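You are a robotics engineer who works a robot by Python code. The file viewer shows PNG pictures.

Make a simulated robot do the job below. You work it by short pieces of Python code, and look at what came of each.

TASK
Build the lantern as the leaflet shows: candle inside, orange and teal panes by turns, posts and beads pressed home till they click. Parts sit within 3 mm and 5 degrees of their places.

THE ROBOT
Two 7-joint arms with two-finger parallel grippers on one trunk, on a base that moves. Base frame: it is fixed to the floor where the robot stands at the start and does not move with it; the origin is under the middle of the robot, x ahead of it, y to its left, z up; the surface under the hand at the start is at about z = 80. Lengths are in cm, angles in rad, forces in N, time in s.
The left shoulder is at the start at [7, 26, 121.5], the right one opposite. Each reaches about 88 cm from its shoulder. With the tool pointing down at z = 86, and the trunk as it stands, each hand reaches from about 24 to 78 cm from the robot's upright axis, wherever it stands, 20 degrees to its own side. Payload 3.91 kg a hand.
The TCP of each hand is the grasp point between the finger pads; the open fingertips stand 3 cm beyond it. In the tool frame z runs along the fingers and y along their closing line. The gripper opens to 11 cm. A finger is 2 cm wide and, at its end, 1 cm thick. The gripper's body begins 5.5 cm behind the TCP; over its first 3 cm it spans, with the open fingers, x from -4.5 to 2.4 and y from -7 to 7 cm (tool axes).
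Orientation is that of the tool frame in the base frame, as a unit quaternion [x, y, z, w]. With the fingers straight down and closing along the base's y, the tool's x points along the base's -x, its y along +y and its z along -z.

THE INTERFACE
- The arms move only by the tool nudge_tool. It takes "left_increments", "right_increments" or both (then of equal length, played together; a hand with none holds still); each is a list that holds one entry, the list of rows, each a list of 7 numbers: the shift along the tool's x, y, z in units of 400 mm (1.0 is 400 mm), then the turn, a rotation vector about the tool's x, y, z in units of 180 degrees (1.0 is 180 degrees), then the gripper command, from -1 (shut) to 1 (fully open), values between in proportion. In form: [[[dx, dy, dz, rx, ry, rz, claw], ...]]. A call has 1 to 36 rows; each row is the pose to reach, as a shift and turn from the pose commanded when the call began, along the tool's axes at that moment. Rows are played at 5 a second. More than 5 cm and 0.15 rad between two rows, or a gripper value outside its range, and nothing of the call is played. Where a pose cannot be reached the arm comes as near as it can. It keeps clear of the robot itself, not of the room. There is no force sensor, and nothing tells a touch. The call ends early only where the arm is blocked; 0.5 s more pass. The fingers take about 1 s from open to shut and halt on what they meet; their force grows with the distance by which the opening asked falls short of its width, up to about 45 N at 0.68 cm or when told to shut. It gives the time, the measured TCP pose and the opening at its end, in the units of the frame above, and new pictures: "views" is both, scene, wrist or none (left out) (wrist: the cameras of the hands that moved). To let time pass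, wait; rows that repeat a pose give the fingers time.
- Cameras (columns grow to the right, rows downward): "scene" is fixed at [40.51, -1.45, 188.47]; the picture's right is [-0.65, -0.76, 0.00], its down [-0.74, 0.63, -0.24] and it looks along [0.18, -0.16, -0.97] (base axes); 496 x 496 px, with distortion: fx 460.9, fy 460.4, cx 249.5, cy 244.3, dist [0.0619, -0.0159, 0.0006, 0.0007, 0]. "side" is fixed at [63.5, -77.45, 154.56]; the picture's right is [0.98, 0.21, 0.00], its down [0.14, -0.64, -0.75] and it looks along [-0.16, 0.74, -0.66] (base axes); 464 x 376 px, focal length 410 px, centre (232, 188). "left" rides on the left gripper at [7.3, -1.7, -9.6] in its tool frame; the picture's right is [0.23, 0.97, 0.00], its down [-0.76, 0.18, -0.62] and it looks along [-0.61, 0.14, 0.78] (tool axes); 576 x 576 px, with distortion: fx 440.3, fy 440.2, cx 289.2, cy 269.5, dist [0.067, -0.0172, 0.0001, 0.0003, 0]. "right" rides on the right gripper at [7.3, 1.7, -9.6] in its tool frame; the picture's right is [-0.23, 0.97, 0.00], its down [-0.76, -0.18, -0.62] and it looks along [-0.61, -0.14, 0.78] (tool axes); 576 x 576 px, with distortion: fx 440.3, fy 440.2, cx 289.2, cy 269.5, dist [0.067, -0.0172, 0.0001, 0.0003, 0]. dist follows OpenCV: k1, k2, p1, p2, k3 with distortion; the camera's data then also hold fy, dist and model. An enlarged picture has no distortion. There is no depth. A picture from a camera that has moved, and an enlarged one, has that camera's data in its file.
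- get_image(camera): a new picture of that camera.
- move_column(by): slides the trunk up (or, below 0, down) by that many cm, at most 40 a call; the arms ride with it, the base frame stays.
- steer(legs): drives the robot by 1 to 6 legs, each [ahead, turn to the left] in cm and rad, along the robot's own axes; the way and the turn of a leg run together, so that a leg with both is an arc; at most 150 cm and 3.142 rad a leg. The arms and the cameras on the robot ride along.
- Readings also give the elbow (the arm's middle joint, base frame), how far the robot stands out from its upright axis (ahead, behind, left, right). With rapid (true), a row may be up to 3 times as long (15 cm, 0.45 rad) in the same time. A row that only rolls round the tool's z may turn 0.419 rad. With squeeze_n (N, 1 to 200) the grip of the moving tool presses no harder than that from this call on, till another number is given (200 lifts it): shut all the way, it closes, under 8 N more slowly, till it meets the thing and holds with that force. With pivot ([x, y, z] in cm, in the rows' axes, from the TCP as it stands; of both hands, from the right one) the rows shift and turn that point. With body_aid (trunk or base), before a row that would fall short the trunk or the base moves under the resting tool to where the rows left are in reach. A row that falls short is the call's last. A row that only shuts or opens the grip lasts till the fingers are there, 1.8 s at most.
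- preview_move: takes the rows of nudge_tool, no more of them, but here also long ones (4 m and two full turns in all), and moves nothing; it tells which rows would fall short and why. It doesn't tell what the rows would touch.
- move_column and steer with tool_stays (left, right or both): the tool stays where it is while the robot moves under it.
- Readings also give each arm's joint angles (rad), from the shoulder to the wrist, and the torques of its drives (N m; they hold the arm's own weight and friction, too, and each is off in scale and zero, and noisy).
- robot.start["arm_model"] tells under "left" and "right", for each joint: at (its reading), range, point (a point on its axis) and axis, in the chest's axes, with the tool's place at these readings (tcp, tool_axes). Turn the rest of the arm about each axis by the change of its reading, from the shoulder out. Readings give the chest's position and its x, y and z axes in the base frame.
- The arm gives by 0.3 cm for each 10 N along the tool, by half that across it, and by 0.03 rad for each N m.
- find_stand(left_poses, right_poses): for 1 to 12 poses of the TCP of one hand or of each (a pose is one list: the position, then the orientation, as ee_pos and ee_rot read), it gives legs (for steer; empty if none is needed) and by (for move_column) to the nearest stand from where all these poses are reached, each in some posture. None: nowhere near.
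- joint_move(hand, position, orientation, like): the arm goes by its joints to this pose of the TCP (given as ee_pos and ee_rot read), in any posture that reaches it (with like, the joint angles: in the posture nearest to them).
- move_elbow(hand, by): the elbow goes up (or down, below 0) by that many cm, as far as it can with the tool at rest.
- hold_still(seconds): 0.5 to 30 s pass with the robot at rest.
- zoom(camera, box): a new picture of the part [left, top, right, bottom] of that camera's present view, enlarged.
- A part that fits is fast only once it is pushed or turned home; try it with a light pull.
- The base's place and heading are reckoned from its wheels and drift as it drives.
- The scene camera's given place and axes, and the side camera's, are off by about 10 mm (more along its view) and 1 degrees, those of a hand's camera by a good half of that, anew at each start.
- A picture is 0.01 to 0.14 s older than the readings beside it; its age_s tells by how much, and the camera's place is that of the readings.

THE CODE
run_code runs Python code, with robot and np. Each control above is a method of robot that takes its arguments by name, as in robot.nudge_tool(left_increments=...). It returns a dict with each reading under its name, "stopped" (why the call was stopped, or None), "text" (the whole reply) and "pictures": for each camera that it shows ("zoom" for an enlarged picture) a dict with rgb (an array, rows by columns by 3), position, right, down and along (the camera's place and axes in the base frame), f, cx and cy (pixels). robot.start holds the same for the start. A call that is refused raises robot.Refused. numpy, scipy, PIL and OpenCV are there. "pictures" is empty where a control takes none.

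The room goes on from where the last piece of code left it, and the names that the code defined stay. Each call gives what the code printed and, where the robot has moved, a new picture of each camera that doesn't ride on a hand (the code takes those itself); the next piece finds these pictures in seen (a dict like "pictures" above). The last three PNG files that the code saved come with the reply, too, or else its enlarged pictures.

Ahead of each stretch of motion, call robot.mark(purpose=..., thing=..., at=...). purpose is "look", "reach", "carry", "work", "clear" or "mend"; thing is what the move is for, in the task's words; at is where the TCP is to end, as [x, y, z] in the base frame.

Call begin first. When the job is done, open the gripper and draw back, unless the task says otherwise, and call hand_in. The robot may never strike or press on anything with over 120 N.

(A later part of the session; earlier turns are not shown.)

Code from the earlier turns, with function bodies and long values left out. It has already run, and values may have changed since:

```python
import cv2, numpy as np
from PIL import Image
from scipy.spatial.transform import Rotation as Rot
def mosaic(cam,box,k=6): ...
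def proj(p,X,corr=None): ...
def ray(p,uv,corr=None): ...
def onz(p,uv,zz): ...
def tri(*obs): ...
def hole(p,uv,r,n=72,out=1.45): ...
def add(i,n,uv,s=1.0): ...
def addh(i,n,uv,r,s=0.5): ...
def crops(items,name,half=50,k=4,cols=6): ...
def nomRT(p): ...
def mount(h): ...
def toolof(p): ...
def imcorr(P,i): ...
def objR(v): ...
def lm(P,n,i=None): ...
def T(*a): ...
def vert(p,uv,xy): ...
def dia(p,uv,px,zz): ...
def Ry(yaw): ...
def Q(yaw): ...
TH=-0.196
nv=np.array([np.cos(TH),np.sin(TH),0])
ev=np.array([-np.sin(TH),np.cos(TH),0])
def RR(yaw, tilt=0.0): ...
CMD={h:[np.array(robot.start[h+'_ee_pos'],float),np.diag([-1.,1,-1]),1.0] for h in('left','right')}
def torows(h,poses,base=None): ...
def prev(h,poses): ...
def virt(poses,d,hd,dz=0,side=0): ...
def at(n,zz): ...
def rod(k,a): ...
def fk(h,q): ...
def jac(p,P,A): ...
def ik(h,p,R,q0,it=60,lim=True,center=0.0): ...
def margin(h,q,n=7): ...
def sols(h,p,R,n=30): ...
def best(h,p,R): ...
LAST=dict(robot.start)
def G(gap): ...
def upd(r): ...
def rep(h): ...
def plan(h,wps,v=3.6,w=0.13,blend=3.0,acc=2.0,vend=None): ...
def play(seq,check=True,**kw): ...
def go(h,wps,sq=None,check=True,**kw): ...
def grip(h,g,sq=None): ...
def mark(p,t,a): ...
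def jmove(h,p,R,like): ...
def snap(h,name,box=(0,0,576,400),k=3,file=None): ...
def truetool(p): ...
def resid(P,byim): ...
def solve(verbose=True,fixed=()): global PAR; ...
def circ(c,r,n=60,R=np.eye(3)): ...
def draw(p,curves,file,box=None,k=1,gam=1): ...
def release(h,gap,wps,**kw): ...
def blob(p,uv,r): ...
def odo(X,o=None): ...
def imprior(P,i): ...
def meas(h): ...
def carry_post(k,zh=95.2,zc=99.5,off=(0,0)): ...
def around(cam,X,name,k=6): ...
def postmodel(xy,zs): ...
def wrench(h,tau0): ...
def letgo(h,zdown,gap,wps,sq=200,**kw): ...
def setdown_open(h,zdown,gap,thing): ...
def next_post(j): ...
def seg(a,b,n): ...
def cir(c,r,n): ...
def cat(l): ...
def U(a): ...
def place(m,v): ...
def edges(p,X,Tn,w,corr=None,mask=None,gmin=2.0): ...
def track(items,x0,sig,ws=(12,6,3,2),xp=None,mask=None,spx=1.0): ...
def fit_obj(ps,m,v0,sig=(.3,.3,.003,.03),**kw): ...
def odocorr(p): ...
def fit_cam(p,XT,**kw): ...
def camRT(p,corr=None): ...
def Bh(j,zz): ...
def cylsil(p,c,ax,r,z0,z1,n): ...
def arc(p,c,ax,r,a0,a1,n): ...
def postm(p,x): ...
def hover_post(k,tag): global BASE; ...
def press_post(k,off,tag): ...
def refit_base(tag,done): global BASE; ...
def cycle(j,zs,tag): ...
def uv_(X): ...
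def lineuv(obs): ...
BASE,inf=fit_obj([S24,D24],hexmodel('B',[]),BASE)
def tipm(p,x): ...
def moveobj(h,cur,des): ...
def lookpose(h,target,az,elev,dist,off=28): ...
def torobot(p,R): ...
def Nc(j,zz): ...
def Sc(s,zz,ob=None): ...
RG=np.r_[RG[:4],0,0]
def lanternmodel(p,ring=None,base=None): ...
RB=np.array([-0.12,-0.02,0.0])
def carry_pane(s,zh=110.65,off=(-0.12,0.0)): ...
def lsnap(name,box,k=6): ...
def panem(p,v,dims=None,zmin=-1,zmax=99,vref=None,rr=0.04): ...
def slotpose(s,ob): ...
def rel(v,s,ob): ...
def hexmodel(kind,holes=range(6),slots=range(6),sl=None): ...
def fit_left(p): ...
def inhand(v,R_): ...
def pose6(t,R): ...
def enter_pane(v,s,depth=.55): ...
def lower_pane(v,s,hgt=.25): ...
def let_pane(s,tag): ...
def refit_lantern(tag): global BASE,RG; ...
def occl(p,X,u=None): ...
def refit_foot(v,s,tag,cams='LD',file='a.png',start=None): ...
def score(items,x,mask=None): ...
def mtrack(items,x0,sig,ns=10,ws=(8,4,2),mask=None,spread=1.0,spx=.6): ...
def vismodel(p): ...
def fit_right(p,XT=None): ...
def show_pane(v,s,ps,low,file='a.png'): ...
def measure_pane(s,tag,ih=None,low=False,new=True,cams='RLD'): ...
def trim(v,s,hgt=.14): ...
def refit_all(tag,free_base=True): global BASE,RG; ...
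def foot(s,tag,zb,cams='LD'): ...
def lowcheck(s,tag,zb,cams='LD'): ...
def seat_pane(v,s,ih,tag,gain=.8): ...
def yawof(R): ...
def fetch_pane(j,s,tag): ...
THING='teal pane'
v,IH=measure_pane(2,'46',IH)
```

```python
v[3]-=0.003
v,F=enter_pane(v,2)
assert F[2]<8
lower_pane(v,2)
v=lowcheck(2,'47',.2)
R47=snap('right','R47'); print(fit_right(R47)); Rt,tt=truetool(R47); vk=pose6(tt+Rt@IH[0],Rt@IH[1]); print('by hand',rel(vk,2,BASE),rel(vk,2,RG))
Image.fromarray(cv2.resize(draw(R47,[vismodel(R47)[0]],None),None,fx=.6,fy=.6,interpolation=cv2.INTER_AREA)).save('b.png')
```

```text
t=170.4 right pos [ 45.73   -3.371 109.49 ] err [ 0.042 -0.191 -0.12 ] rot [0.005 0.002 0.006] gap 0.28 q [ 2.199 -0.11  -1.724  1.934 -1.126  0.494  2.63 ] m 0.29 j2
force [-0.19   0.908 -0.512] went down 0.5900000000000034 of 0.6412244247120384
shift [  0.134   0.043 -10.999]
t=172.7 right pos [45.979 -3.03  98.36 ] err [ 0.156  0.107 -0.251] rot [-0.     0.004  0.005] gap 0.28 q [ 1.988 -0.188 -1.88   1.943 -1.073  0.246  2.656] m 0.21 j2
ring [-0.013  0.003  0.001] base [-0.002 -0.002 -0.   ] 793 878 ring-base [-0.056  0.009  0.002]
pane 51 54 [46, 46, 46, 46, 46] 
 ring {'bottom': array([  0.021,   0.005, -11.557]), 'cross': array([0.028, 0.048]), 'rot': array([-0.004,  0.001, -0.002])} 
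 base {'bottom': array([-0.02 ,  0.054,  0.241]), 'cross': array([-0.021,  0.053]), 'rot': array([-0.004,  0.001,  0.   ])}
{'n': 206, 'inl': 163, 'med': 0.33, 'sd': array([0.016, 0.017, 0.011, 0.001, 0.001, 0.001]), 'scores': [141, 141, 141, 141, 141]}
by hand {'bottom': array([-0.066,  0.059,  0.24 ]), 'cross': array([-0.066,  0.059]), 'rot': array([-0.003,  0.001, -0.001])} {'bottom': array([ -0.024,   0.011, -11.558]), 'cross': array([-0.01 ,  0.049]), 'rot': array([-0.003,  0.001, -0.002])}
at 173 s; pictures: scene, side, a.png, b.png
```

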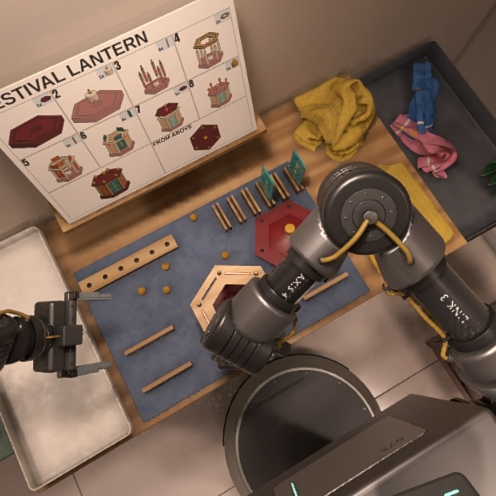

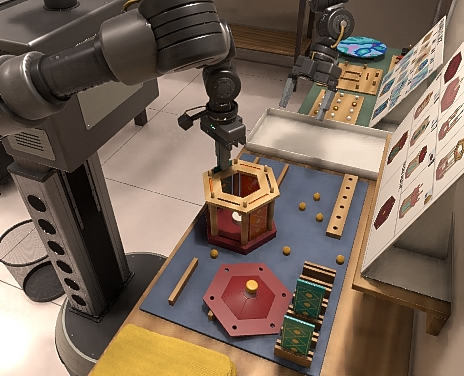

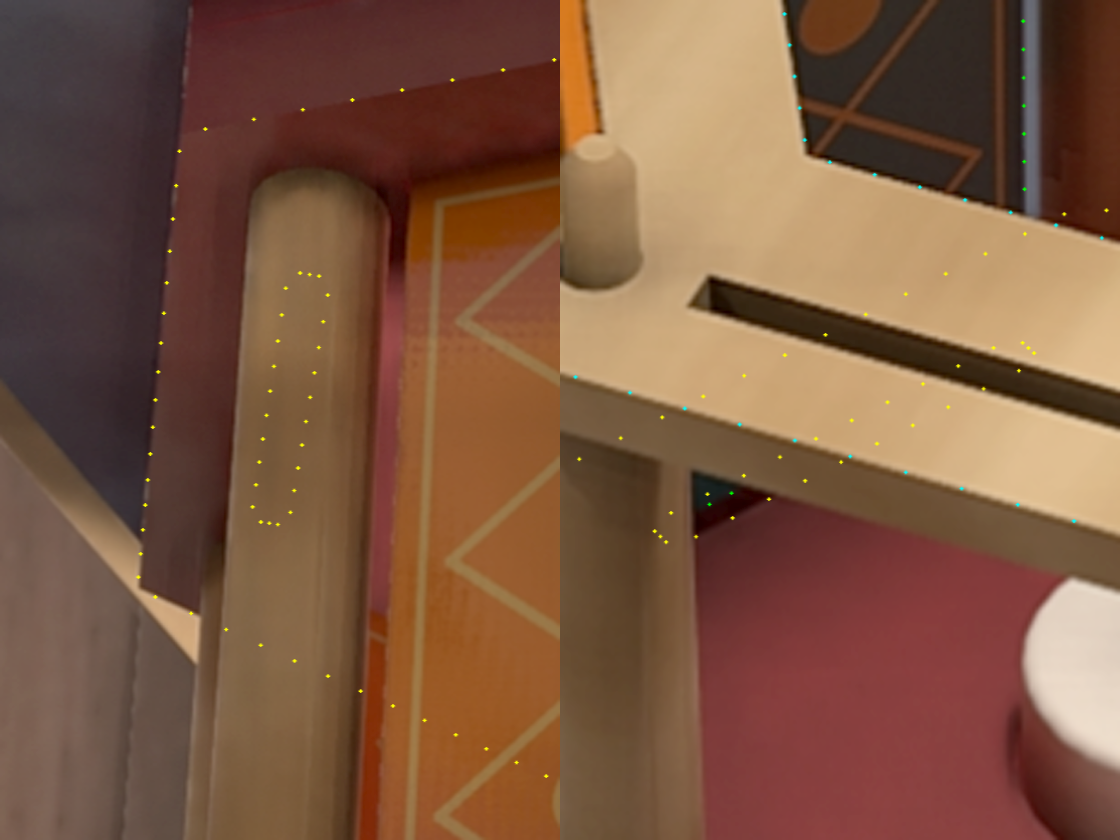

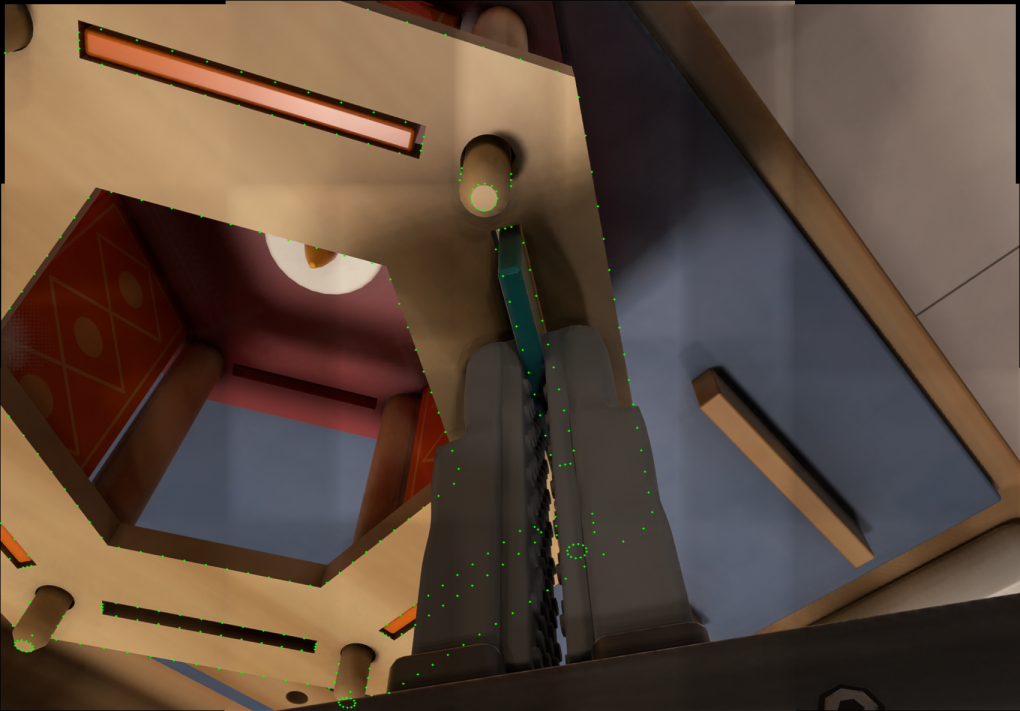

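```python
vm=(v+vk)/2; vm[3]=v[3]
F=seat_pane(vm,2,IH,'48',gain=.9)
R48=snap('right','R48'); print(fit_right(R48)); Rt,tt=truetool(R48); vk=pose6(tt+Rt@IH[0],Rt@IH[1]); print('by hand',rel(vk,2,BASE),rel(vk,2,RG))
```

```text
down 0.5545428295705852 into groove by 0.3136334337959914
t=174.0 right pos [46.189 -3.149 97.92 ] err [ 0.3   -0.011 -0.137] rot [-0.     0.004  0.005] gap 0.28 q [ 1.977 -0.192 -1.888  1.939 -1.073  0.237  2.653] m 0.21 j2
force [ 0.78   0.56  -0.156] went down 0.4399999999999977
{'n': 185, 'inl': 154, 'med': 0.29, 'sd': array([0.016, 0.016, 0.01 , 0.001, 0.001, 0.001]), 'scores': [136, 94, 68, 65, 65]}
by hand {'bottom': array([-0.01 ,  0.022, -0.269]), 'cross': array([-0.01 ,  0.023]), 'rot': array([-0.003,  0.001,  0.001])} {'bottom': array([  0.032,  -0.026, -12.068]), 'cross': array([0.039, 0.006]), 'rot': array([-0.003,  0.001, -0.001])}
at 174 s; pictures: scene, side, a.png
```

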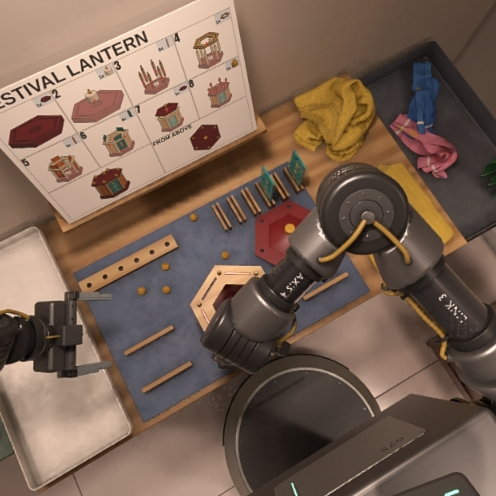

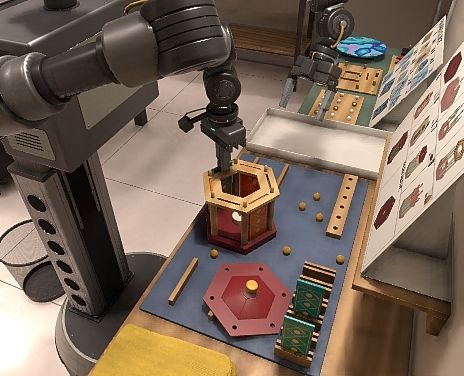

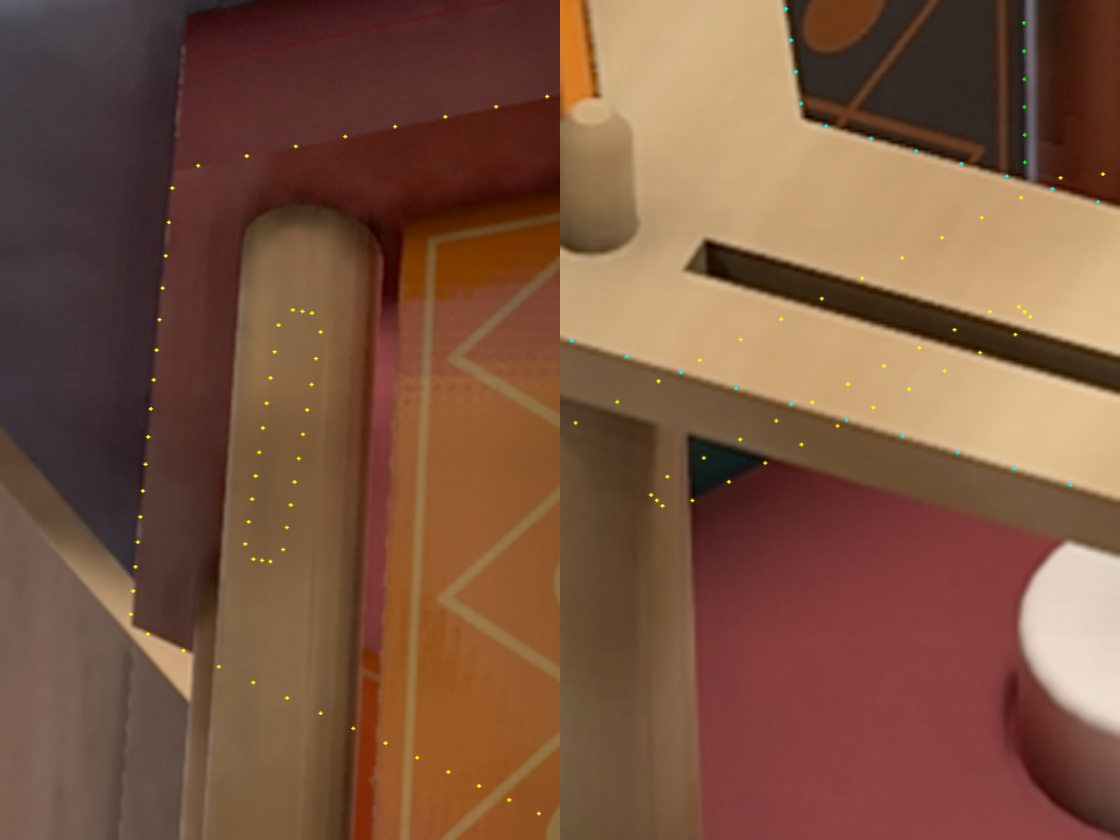

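```python
let_pane(2,'49')
```

```text
t=174.5 right pos [46.179 -3.149 97.89 ] err [ 0.29  -0.011 -0.167] rot [0.001 0.007 0.005] gap 2.17 q [ 1.977 -0.192 -1.888  1.939 -1.073  0.236  2.653] m 0.21 j2
at 175 s; pictures: scene, side, a.png
```

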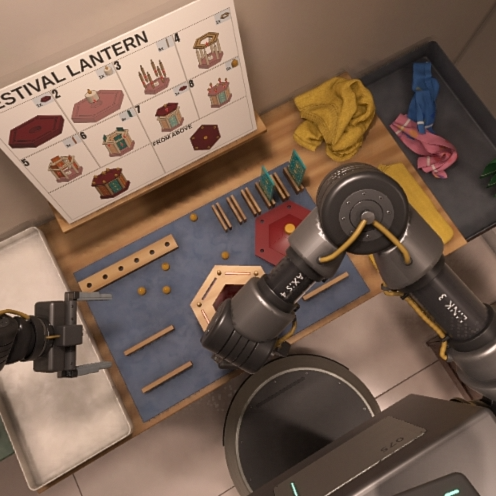

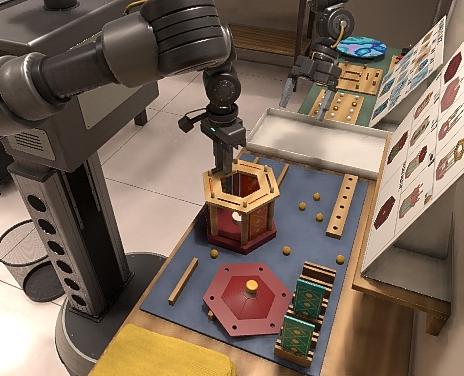

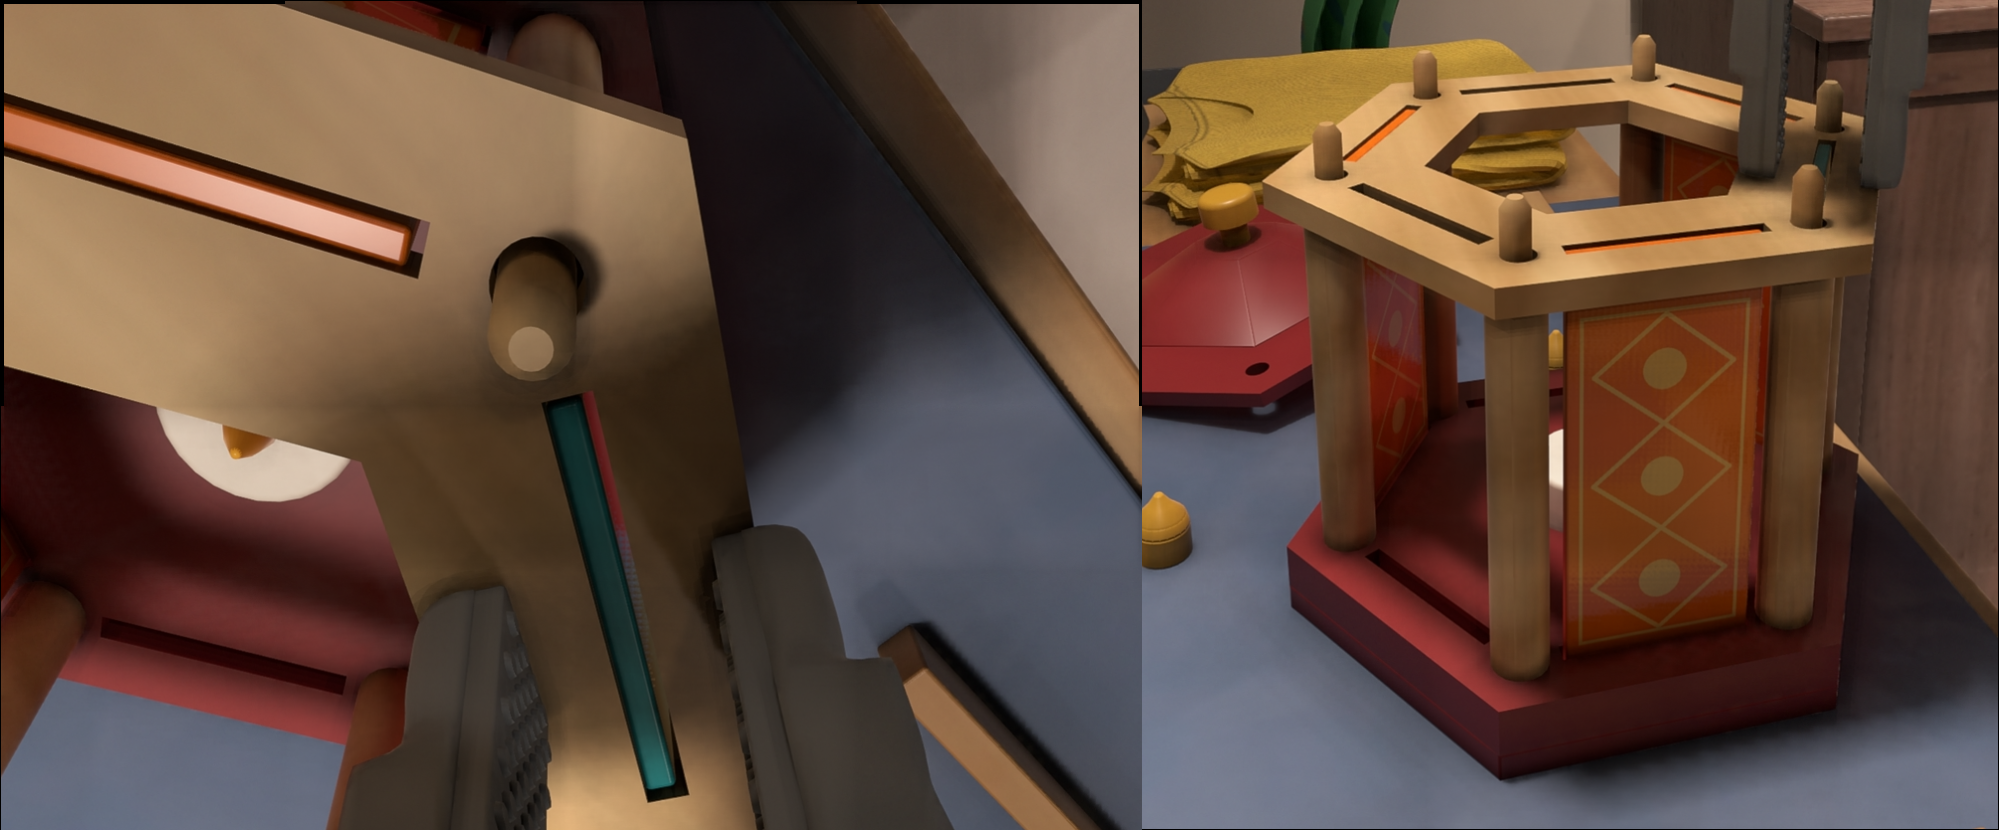

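```python
def carry_pane(s,zh=None,off=None,hgt=.4):
    p=CMD['right'][0].copy(); des=slotpose(s,RG)+[0,0,hgt,0,0,0]
    Rih=Rot.from_rotvec([-.005,-.003,0]).as_matrix()@np.diag([-1.,1,-1]); tih=np.array([.05,.06,15.18])
    Rt=objR(des)@Rih.T; tt=des[:3]-Rt@tih
    Rs=Rot.from_rotvec([0,-.005,-.001]).as_matrix()@Rt; tg=tt-[.18,0,-.08]
    mark('carry',THING,Sc(s,98.0,RG))
    go('right',[(np.r_[p[:2],103],None,None),(np.r_[(p-5*nv)[:2],113.4],RR(TH+.2),None),(np.r_[tg[:2],113.4],Rs,None),(tg,None,None)],blend=2.5,acc=1.5,w=.145,v=4)
v,IH=fetch_pane(3,0,'50')
```

```text
t=178.0 right pos [ 68.343 -31.514  96.08 ] err [ 0.151 -0.074 -0.2  ] rot [-0.002  0.004 -0.   ] gap 2.17 q [ 1.834  0.183 -2.183  1.152 -1.15   0.464  2.559] m 0.32 j5
ring [0.001 0.008 0.    0.   ] 287 303
base [ 0.004 -0.001  0.    -0.   ] 115 139
pane top in tool [0.158 0.063 2.204]
t=178.8 right pos [ 68.202 -31.475  96.13 ] err [ 0.011 -0.034 -0.15 ] rot [ 0.     0.004 -0.   ] gap 0.28 q [ 1.836  0.187 -2.182  1.157 -1.148  0.461  2.559] m 0.32 j5
t=183.5 right pos [ 57.029  -5.312 110.41 ] err [ 0.205  0.17  -0.124] rot [0.001 0.001 0.001] gap 0.28 q [ 2.269 -0.168 -2.054  1.562 -0.953  0.682  1.262] m 0.23 j2
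left inl 430 right 186 228 [167, 167, 167, 167, 167] tool-cmd [ 0.195  0.076 -0.083] [ 0.004  0.001 -0.001]
pane 201 230 [184, 184, 184, 184, 184] 
 ring {'bottom': array([ 0.278, -0.09 ,  0.333]), 'cross': array([ 0.278, -0.091]), 'rot': array([-0.003,  0.   , -0.002])} 
 base {'bottom': array([ 0.327, -0.042, 12.132]), 'cross': array([ 0.325, -0.075]), 'rot': array([-0.003,  0.   ,  0.   ])}
 in hand [-0.119  0.087 15.244] [-0.007 -0.     0.   ]
at 184 s; pictures: scene, side, a.png
```

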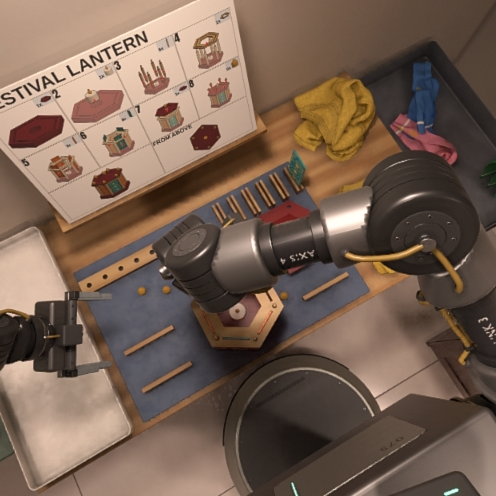

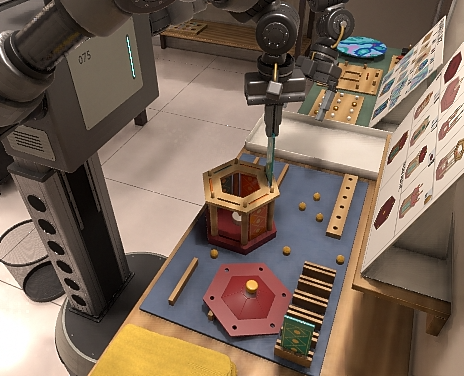

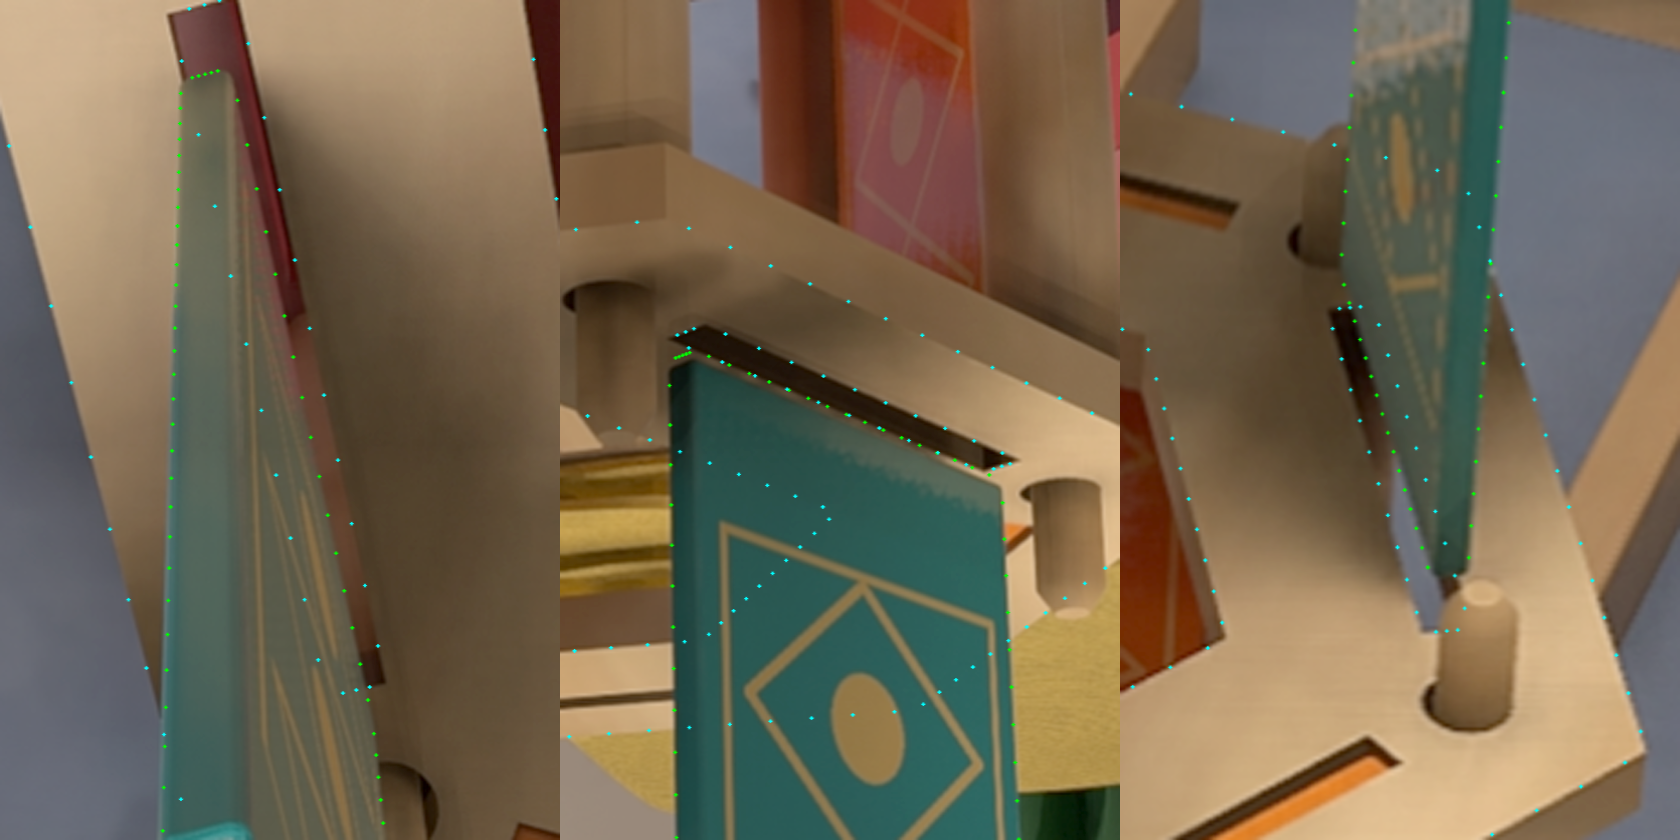

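```python
trim(v+[0,0,.05,0,0,0],0,.17)
v,IH=measure_pane(0,'51',IH)
```

```text
shift [ 0.043 -0.282 -0.212]
t=184.4 right pos [ 57.031  -5.732 110.13 ] err [ 0.164  0.031 -0.192] rot [-0.005  0.001 -0.001] gap 0.28 q [ 2.267 -0.168 -2.059  1.564 -0.956  0.682  1.257] m 0.23 j2
left inl 433 right 183 237 [166, 166, 166, 166, 166] tool-cmd [ 0.114  0.117 -0.146] [-0.001  0.003 -0.003]
pane 208 238 [191, 191, 191, 191, 191] 
 ring {'bottom': array([0.005, 0.101, 0.073]), 'cross': array([0.004, 0.101]), 'rot': array([ 0.003,  0.004, -0.002])} 
 base {'bottom': array([ 0.052,  0.148, 11.872]), 'cross': array([0.004, 0.179]), 'rot': array([ 0.003,  0.004, -0.   ])}
 in hand [-0.124  0.07  15.228] [-0.006 -0.     0.   ]
at 184 s; pictures: scene, side, a.png
```

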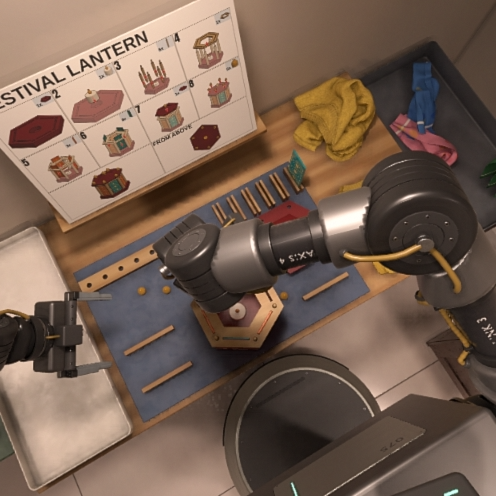

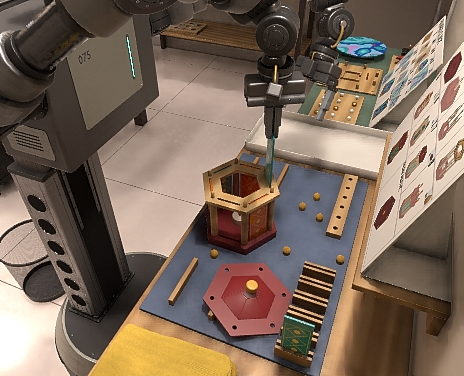

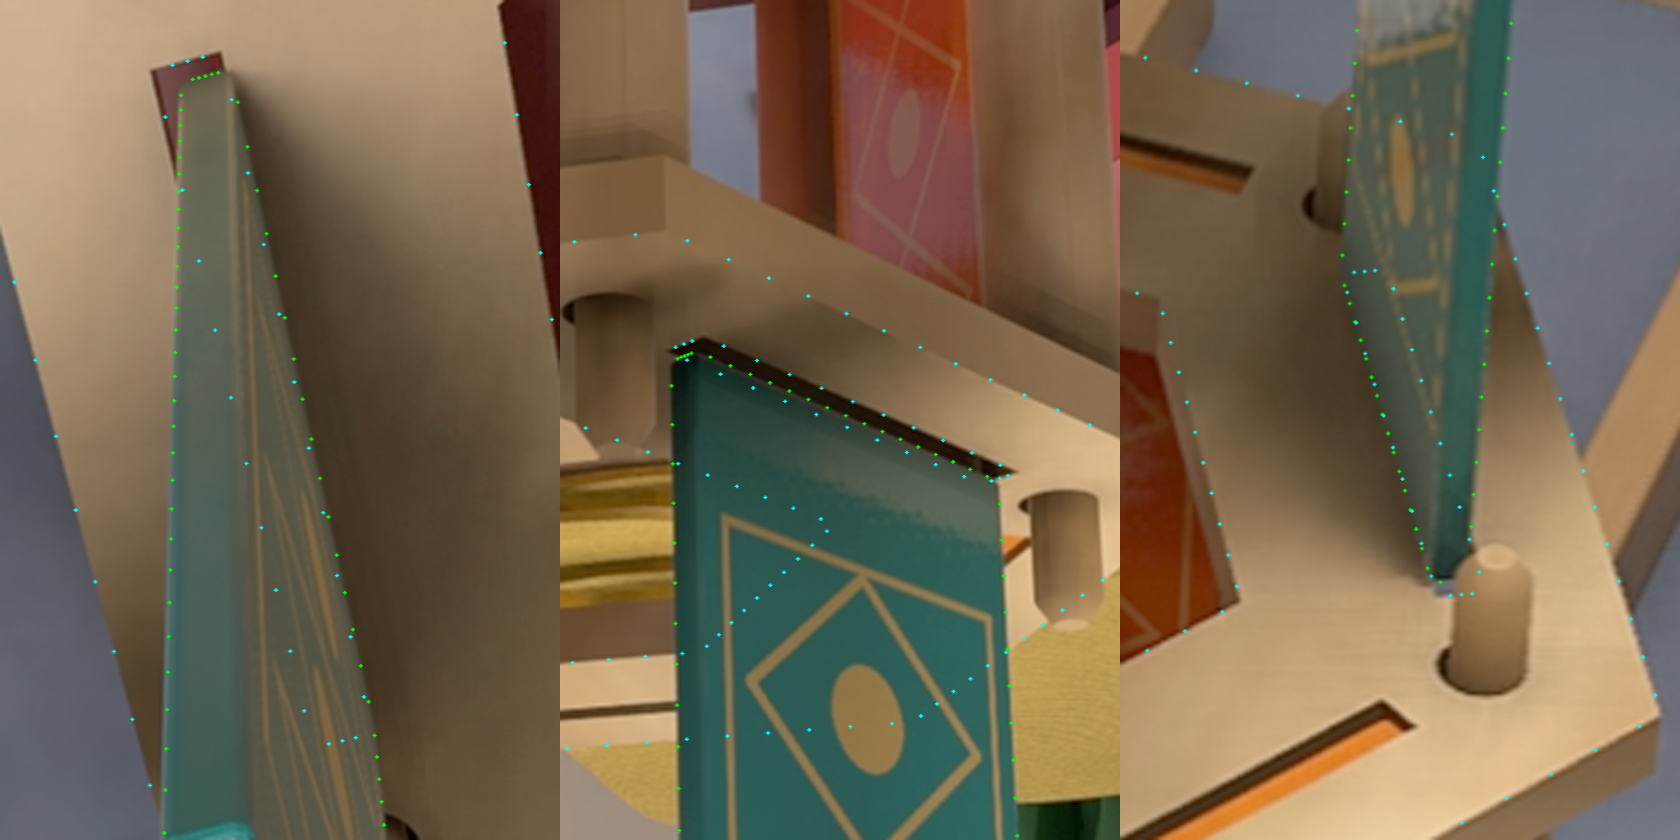

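```python
Rs=objR(slotpose(0,RG))
go('right',[(CMD['right'][0]-Rs@[0,.085,0],None,None)],v=.3)
v,IH=measure_pane(0,'52',IH)
```

```text
t=184.8 right pos [ 57.09   -5.582 110.27 ] err [ 0.143  0.155 -0.052] rot [-0.003  0.002 -0.001] gap 0.28 q [ 2.267 -0.169 -2.059  1.557 -0.956  0.688  1.253] m 0.23 j2
left inl 428 right 190 227 [156, 156, 156, 156, 156] tool-cmd [ 0.036  0.08  -0.163] [-0.004  0.004 -0.003]
pane 196 238 [176, 175, 174, 174, 174] 
 ring {'bottom': array([-0.059,  0.123,  0.071]), 'cross': array([-0.06 ,  0.124]), 'rot': array([ 0.004,  0.006, -0.002])} 
 base {'bottom': array([-0.012,  0.171, 11.87 ]), 'cross': array([-0.081,  0.22 ]), 'rot': array([ 0.004,  0.006, -0.   ])}
 in hand [-0.114  0.063 15.214] [-0.006 -0.001  0.   ]
at 185 s; pictures: scene, side, a.png
```

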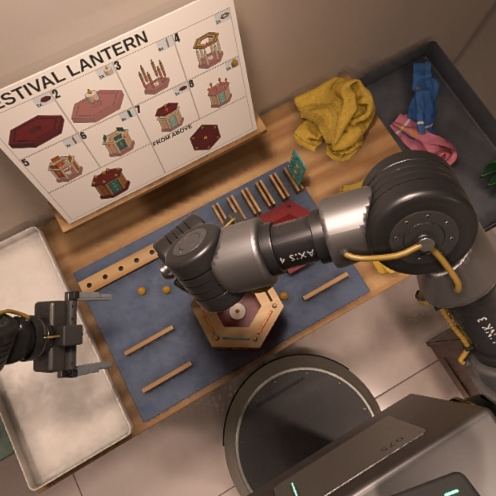

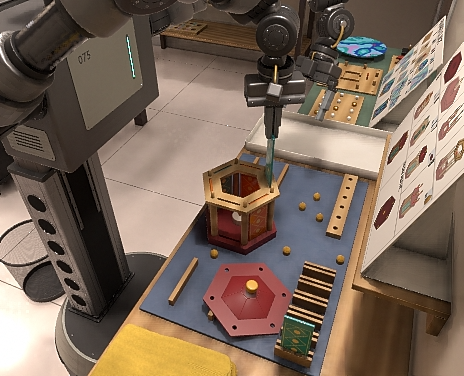

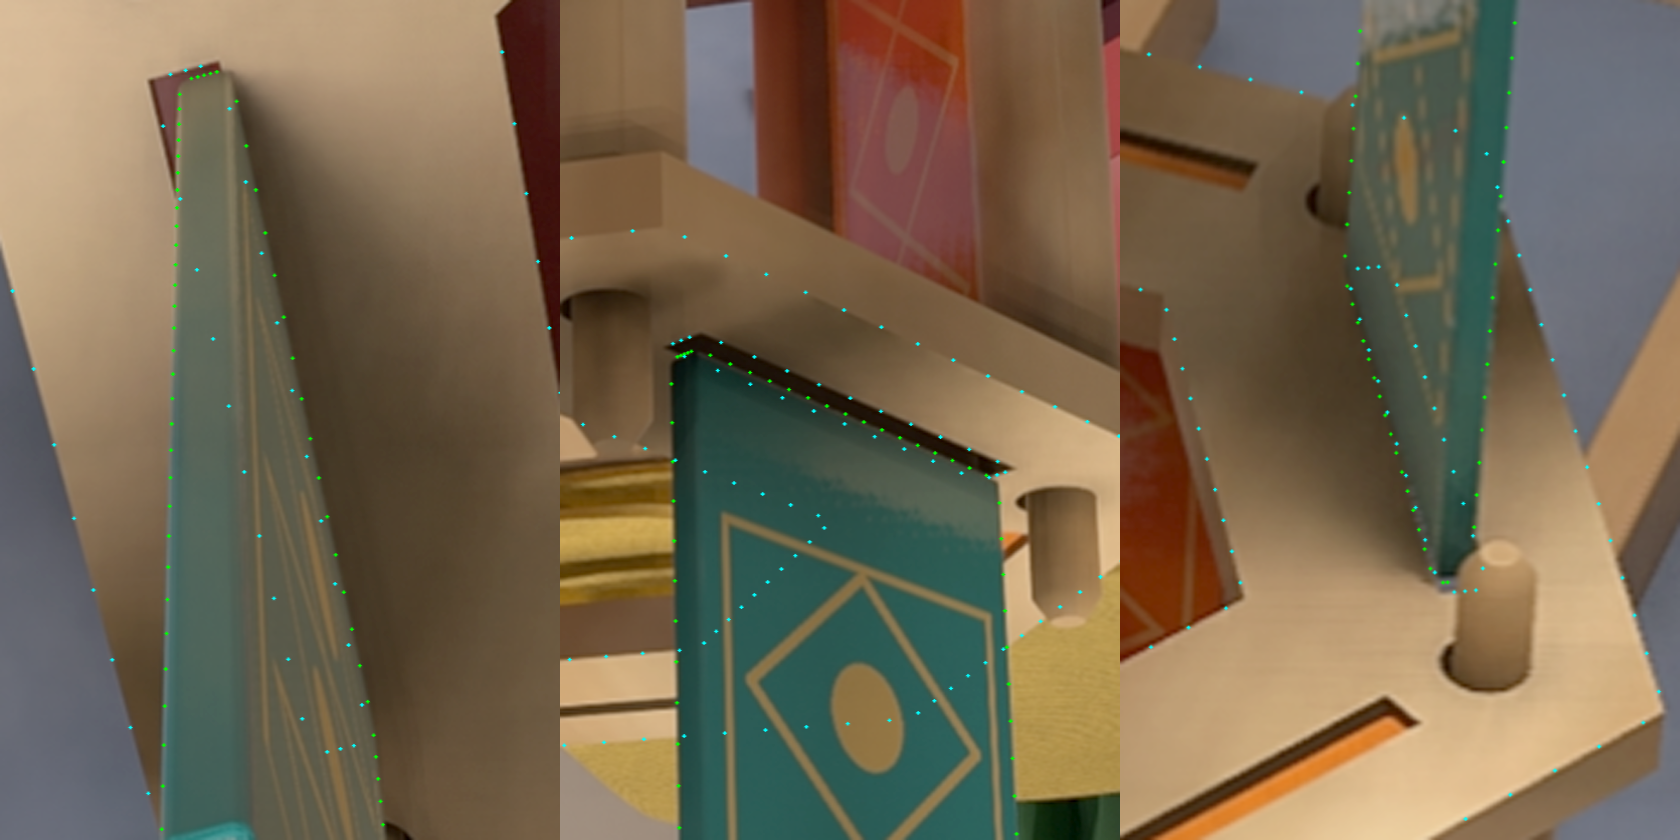

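```python
go('right',[(CMD['right'][0]-Rs@[-.04,.11,-.03],None,None)],v=.3)
v,IH=measure_pane(0,'53',IH)
```

```text
t=185.2 right pos [ 57.251  -5.781 110.22 ] err [ 0.212 -0.117 -0.132] rot [-0.003  0.002 -0.001] gap 0.28 q [ 2.265 -0.171 -2.063  1.553 -0.956  0.688  1.251] m 0.23 j2
left inl 442 right 189 237 [165, 72, 70, 70, 70] tool-cmd [ 0.044  0.004 -0.134] [-0.002  0.003 -0.003]
pane 199 240 [175, 175, 175, 175, 175] 
 ring {'bottom': array([-0.079,  0.003,  0.111]), 'cross': array([-0.08 ,  0.003]), 'rot': array([ 0.002,  0.004, -0.003])} 
 base {'bottom': array([-0.032,  0.05 , 11.91 ]), 'cross': array([-0.085,  0.079]), 'rot': array([ 0.002,  0.004, -0.001])}
 in hand [-0.098  0.058 15.232] [-0.006 -0.001  0.   ]
at 185 s; pictures: scene, side, a.png
```

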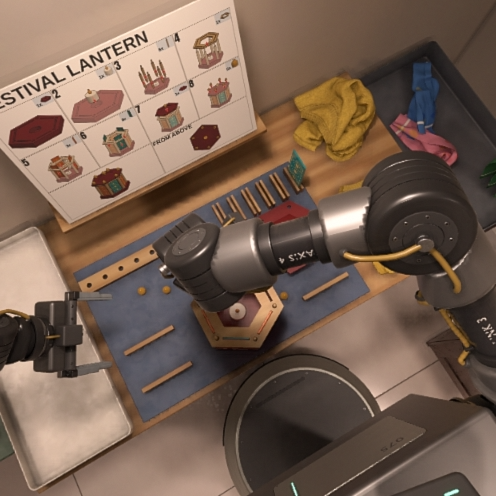

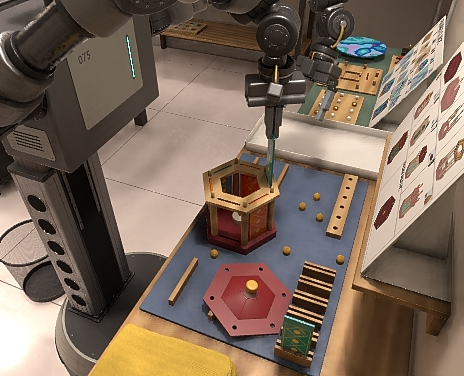

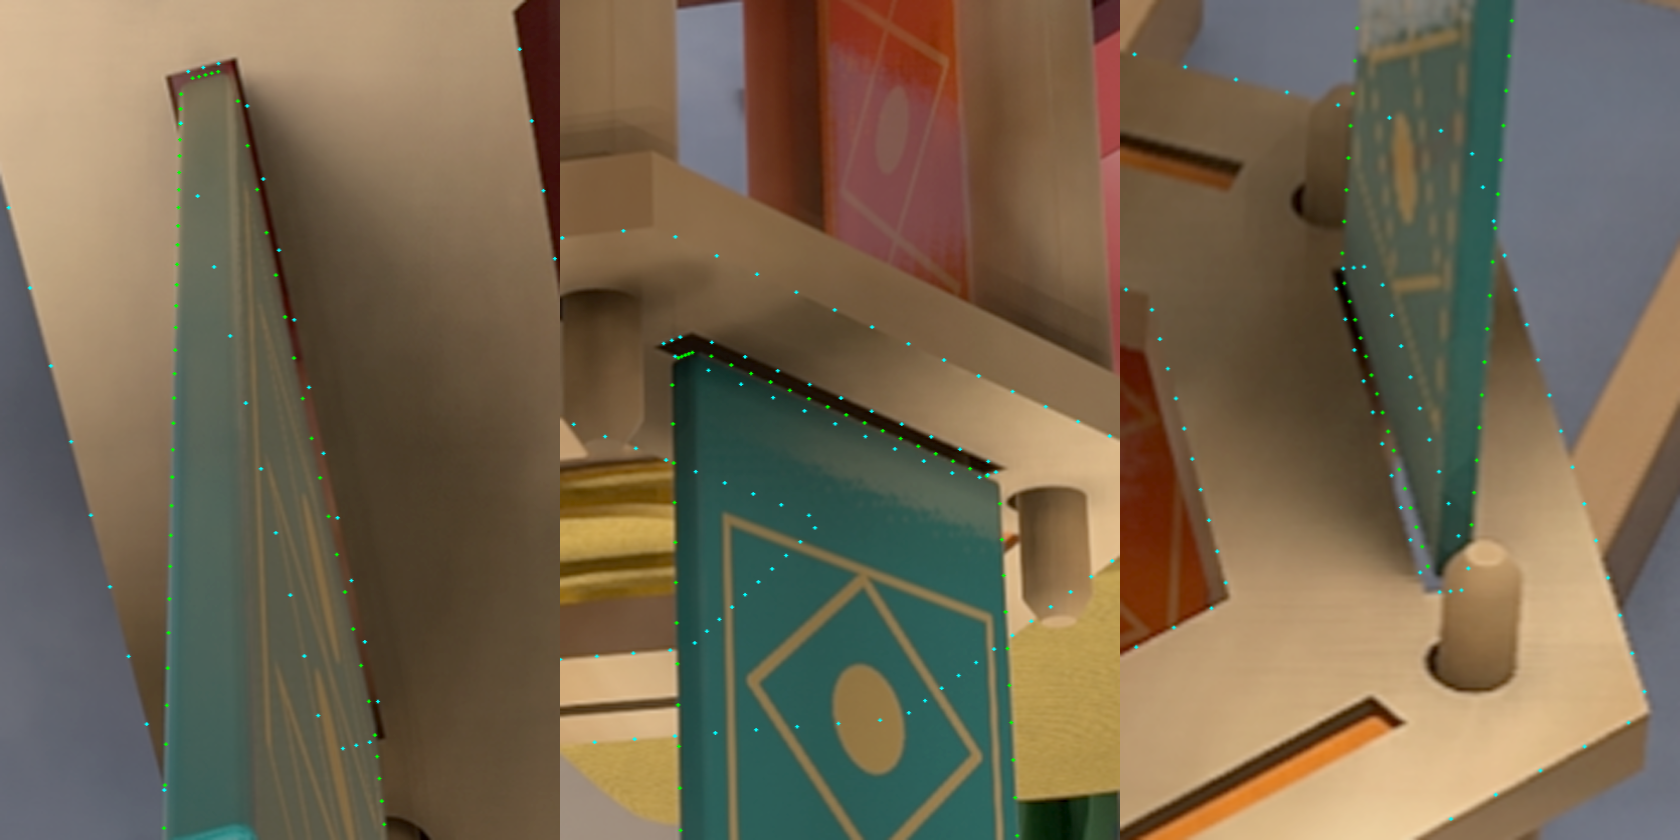

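```python
v,F=enter_pane(v,0)
assert F[2]<8
lower_pane(v,0)
def byhand(s,tag):
    R_=snap('right','R'+tag); inf=fit_right(R_); Rt,tt=truetool(R_); vk=pose6(tt+Rt@IH[0],Rt@IH[1]); print('by hand',inf['inl'],inf['scores'],rel(vk,s,BASE),rel(vk,s,RG)['cross']); return vk
v=lowcheck(0,'54',.2); vk=byhand(0,'54')
```

```text
t=186.3 right pos [ 57.08   -5.582 109.4  ] err [ 0.067  0.006 -0.291] rot [-0.003  0.004 -0.001] gap 0.28 q [ 2.251 -0.171 -2.063  1.56  -0.955  0.67   1.258] m 0.23 j2
force [ 0.921  0.736 -1.317] went down 0.8199999999999932 of 0.6610298276812216
shift [  0.01   -0.086 -10.999]
t=188.6 right pos [57.171 -5.732 98.57 ] err [ 0.147 -0.057 -0.121] rot [-0.002  0.002  0.005] gap 0.28 q [ 2.058 -0.208 -2.159  1.597 -0.864  0.449  1.302] m 0.19 j2
ring [0.08  0.012 0.003] base [0. 0. 0.] 727 802 ring-base [0.024 0.029 0.005]
pane 49 70 [42, 29, 29, 29, 29] 
 ring {'bottom': array([ -0.117,  -0.072, -11.623]), 'cross': array([-0.14 , -0.107]), 'rot': array([ 0.003, -0.002, -0.004])} 
 base {'bottom': array([-0.066, -0.105,  0.176]), 'cross': array([-0.066, -0.105]), 'rot': array([ 0.003, -0.002,  0.001])}
by hand 112 [95, 57, 43, 43, 43] {'bottom': array([-0.029, -0.137,  0.249]), 'cross': array([-0.029, -0.138]), 'rot': array([-0.003,  0.   ,  0.007])} [-0.076 -0.064]
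at 189 s; pictures: scene, side, a.png
```

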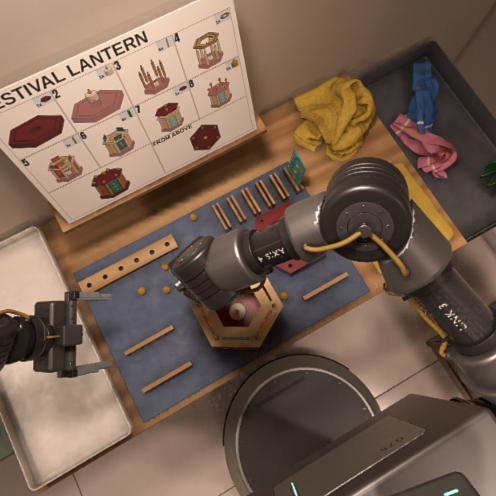

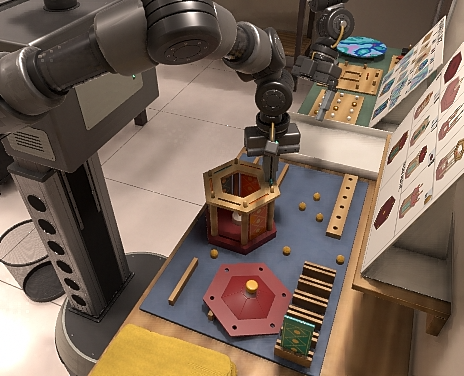

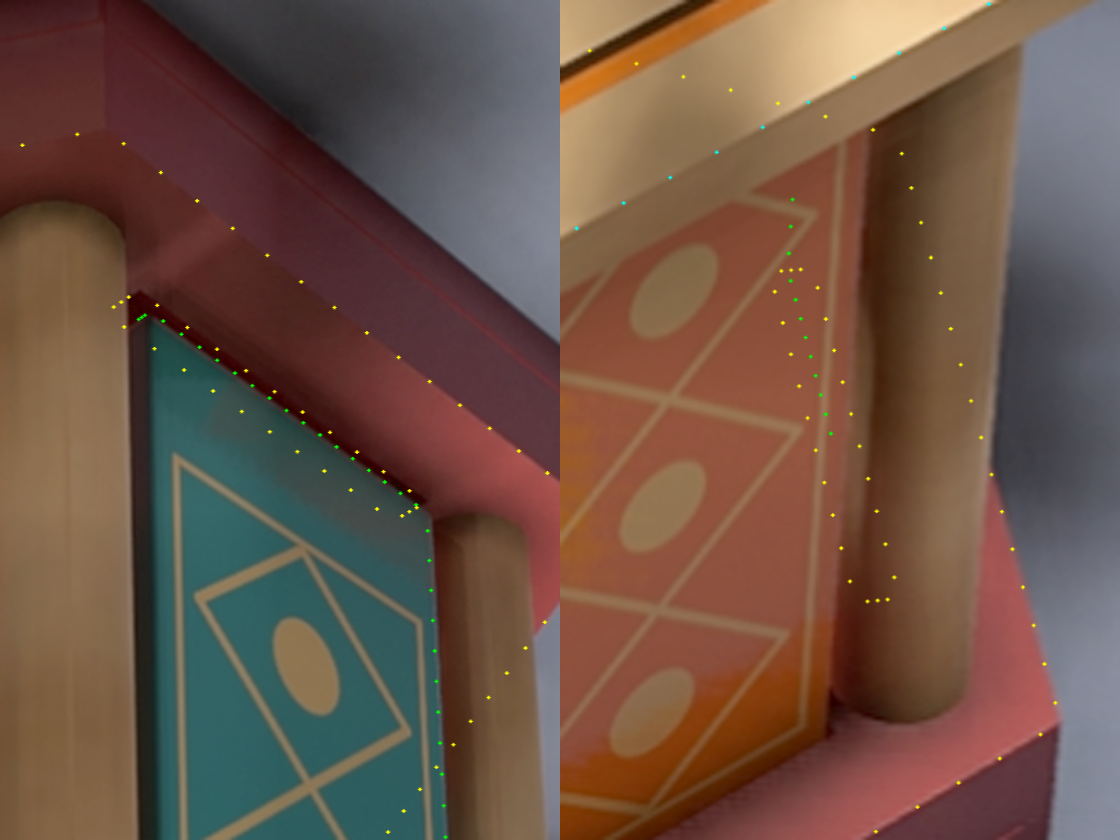

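```python
Rs=objR(slotpose(0,BASE))
play({'right':[(CMD['right'][0]+Rs@[.04,.12,-t],CMD['right'][1],-1) for t in(.04,.07)]})
L=lsnap('L55',(144,20,432,400),3); snap('side','D55',(190,110,290,260),6); fit_left(L); refit_all('55')
vk=byhand(0,'55'); v=foot(0,'55',rel(vk,0,BASE)['bottom'][2],'L')
```

```text
t=189.1 right pos [57.001 -5.743 98.42 ] err [ 0.104 -0.068 -0.201] rot [-0.001 -0.001  0.005] gap 0.28 q [ 2.058 -0.204 -2.155  1.607 -0.864  0.442  1.307] m 0.20 j2
ring [-0.038 -0.018  0.002] base [-0.006 -0.006  0.   ] 729 793 ring-base [-0.008  0.018  0.007]
by hand 115 [99, 44, 39, 32, 32] {'bottom': array([-0.023, -0.007,  0.201]), 'cross': array([-0.024, -0.008]), 'rot': array([-0.005,  0.003,  0.006])} [-0.056  0.054]
pane 44 52 [37, 36, 36, 36, 36] 
 ring {'bottom': array([ -0.077,  -0.045, -11.606]), 'cross': array([-0.063, -0.001]), 'rot': array([-0.004,  0.001, -0.006])} 
 base {'bottom': array([-0.013, -0.043,  0.193]), 'cross': array([-0.014, -0.044]), 'rot': array([-0.004,  0.001,  0.001])}
at 189 s; pictures: scene, side, a.png
```

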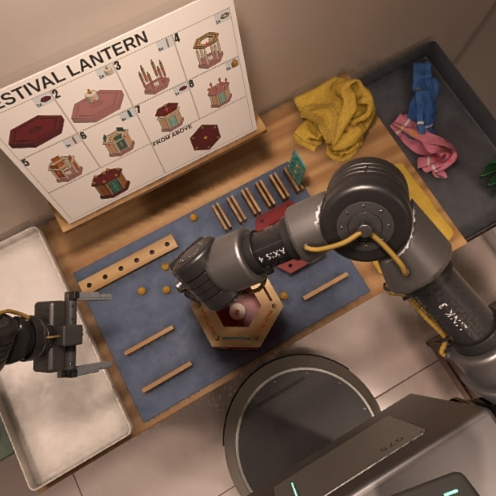

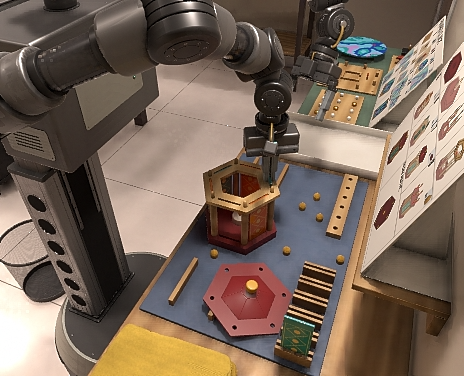

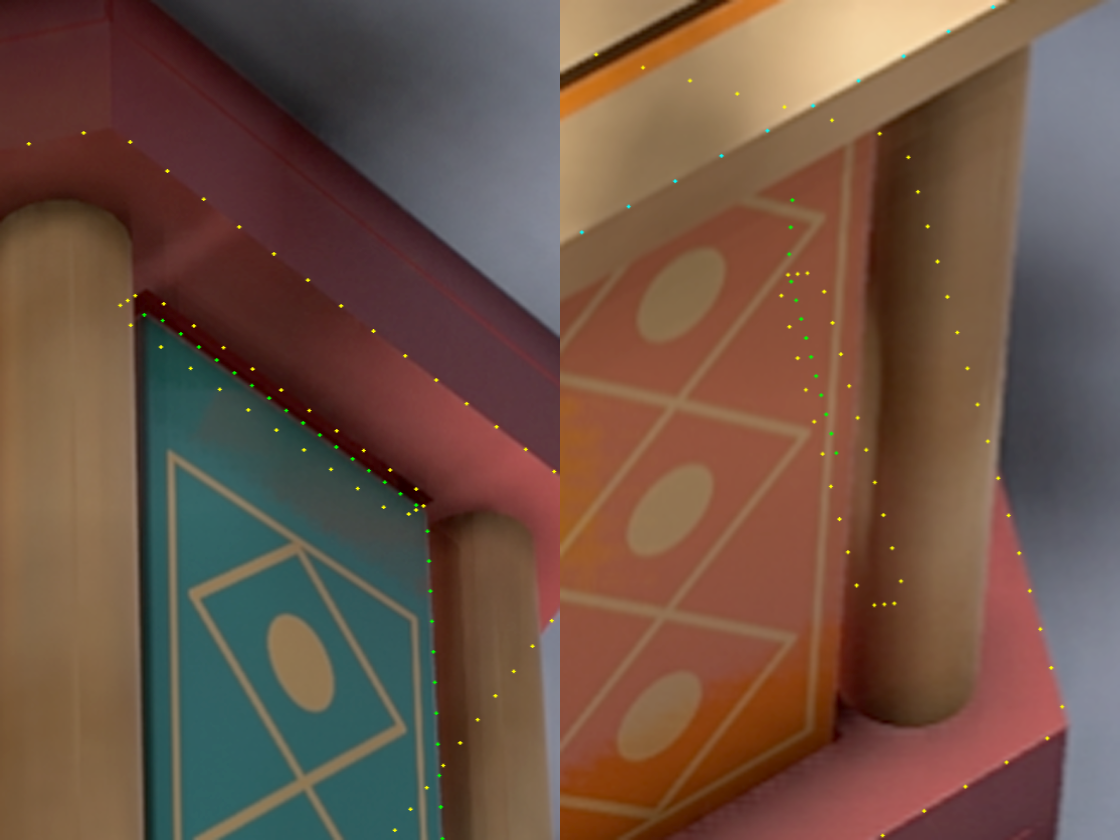

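```python
vm=(v+vk)/2; vm[3]=v[3]
F=seat_pane(vm,0,IH,'56',gain=.9); vk=byhand(0,'56')
```

```text
down 0.5798773793225172 into groove by 0.38284326896175624
t=190.3 right pos [57.101 -5.742 97.92 ] err [ 0.204 -0.067 -0.122] rot [-0.001 -0.001  0.005] gap 0.28 q [ 2.018 -0.194 -2.115  1.597 -0.925  0.412  1.281] m 0.21 j2
force [-0.034 -0.847  1.37 ] went down 0.5
by hand 80 [61, 61, 61, 61, 61] {'bottom': array([ 0.033, -0.044, -0.334]), 'cross': array([ 0.034, -0.042]), 'rot': array([-0.006,  0.002,  0.008])} [-0.002  0.032]
at 190 s; pictures: scene, side, a.png
```

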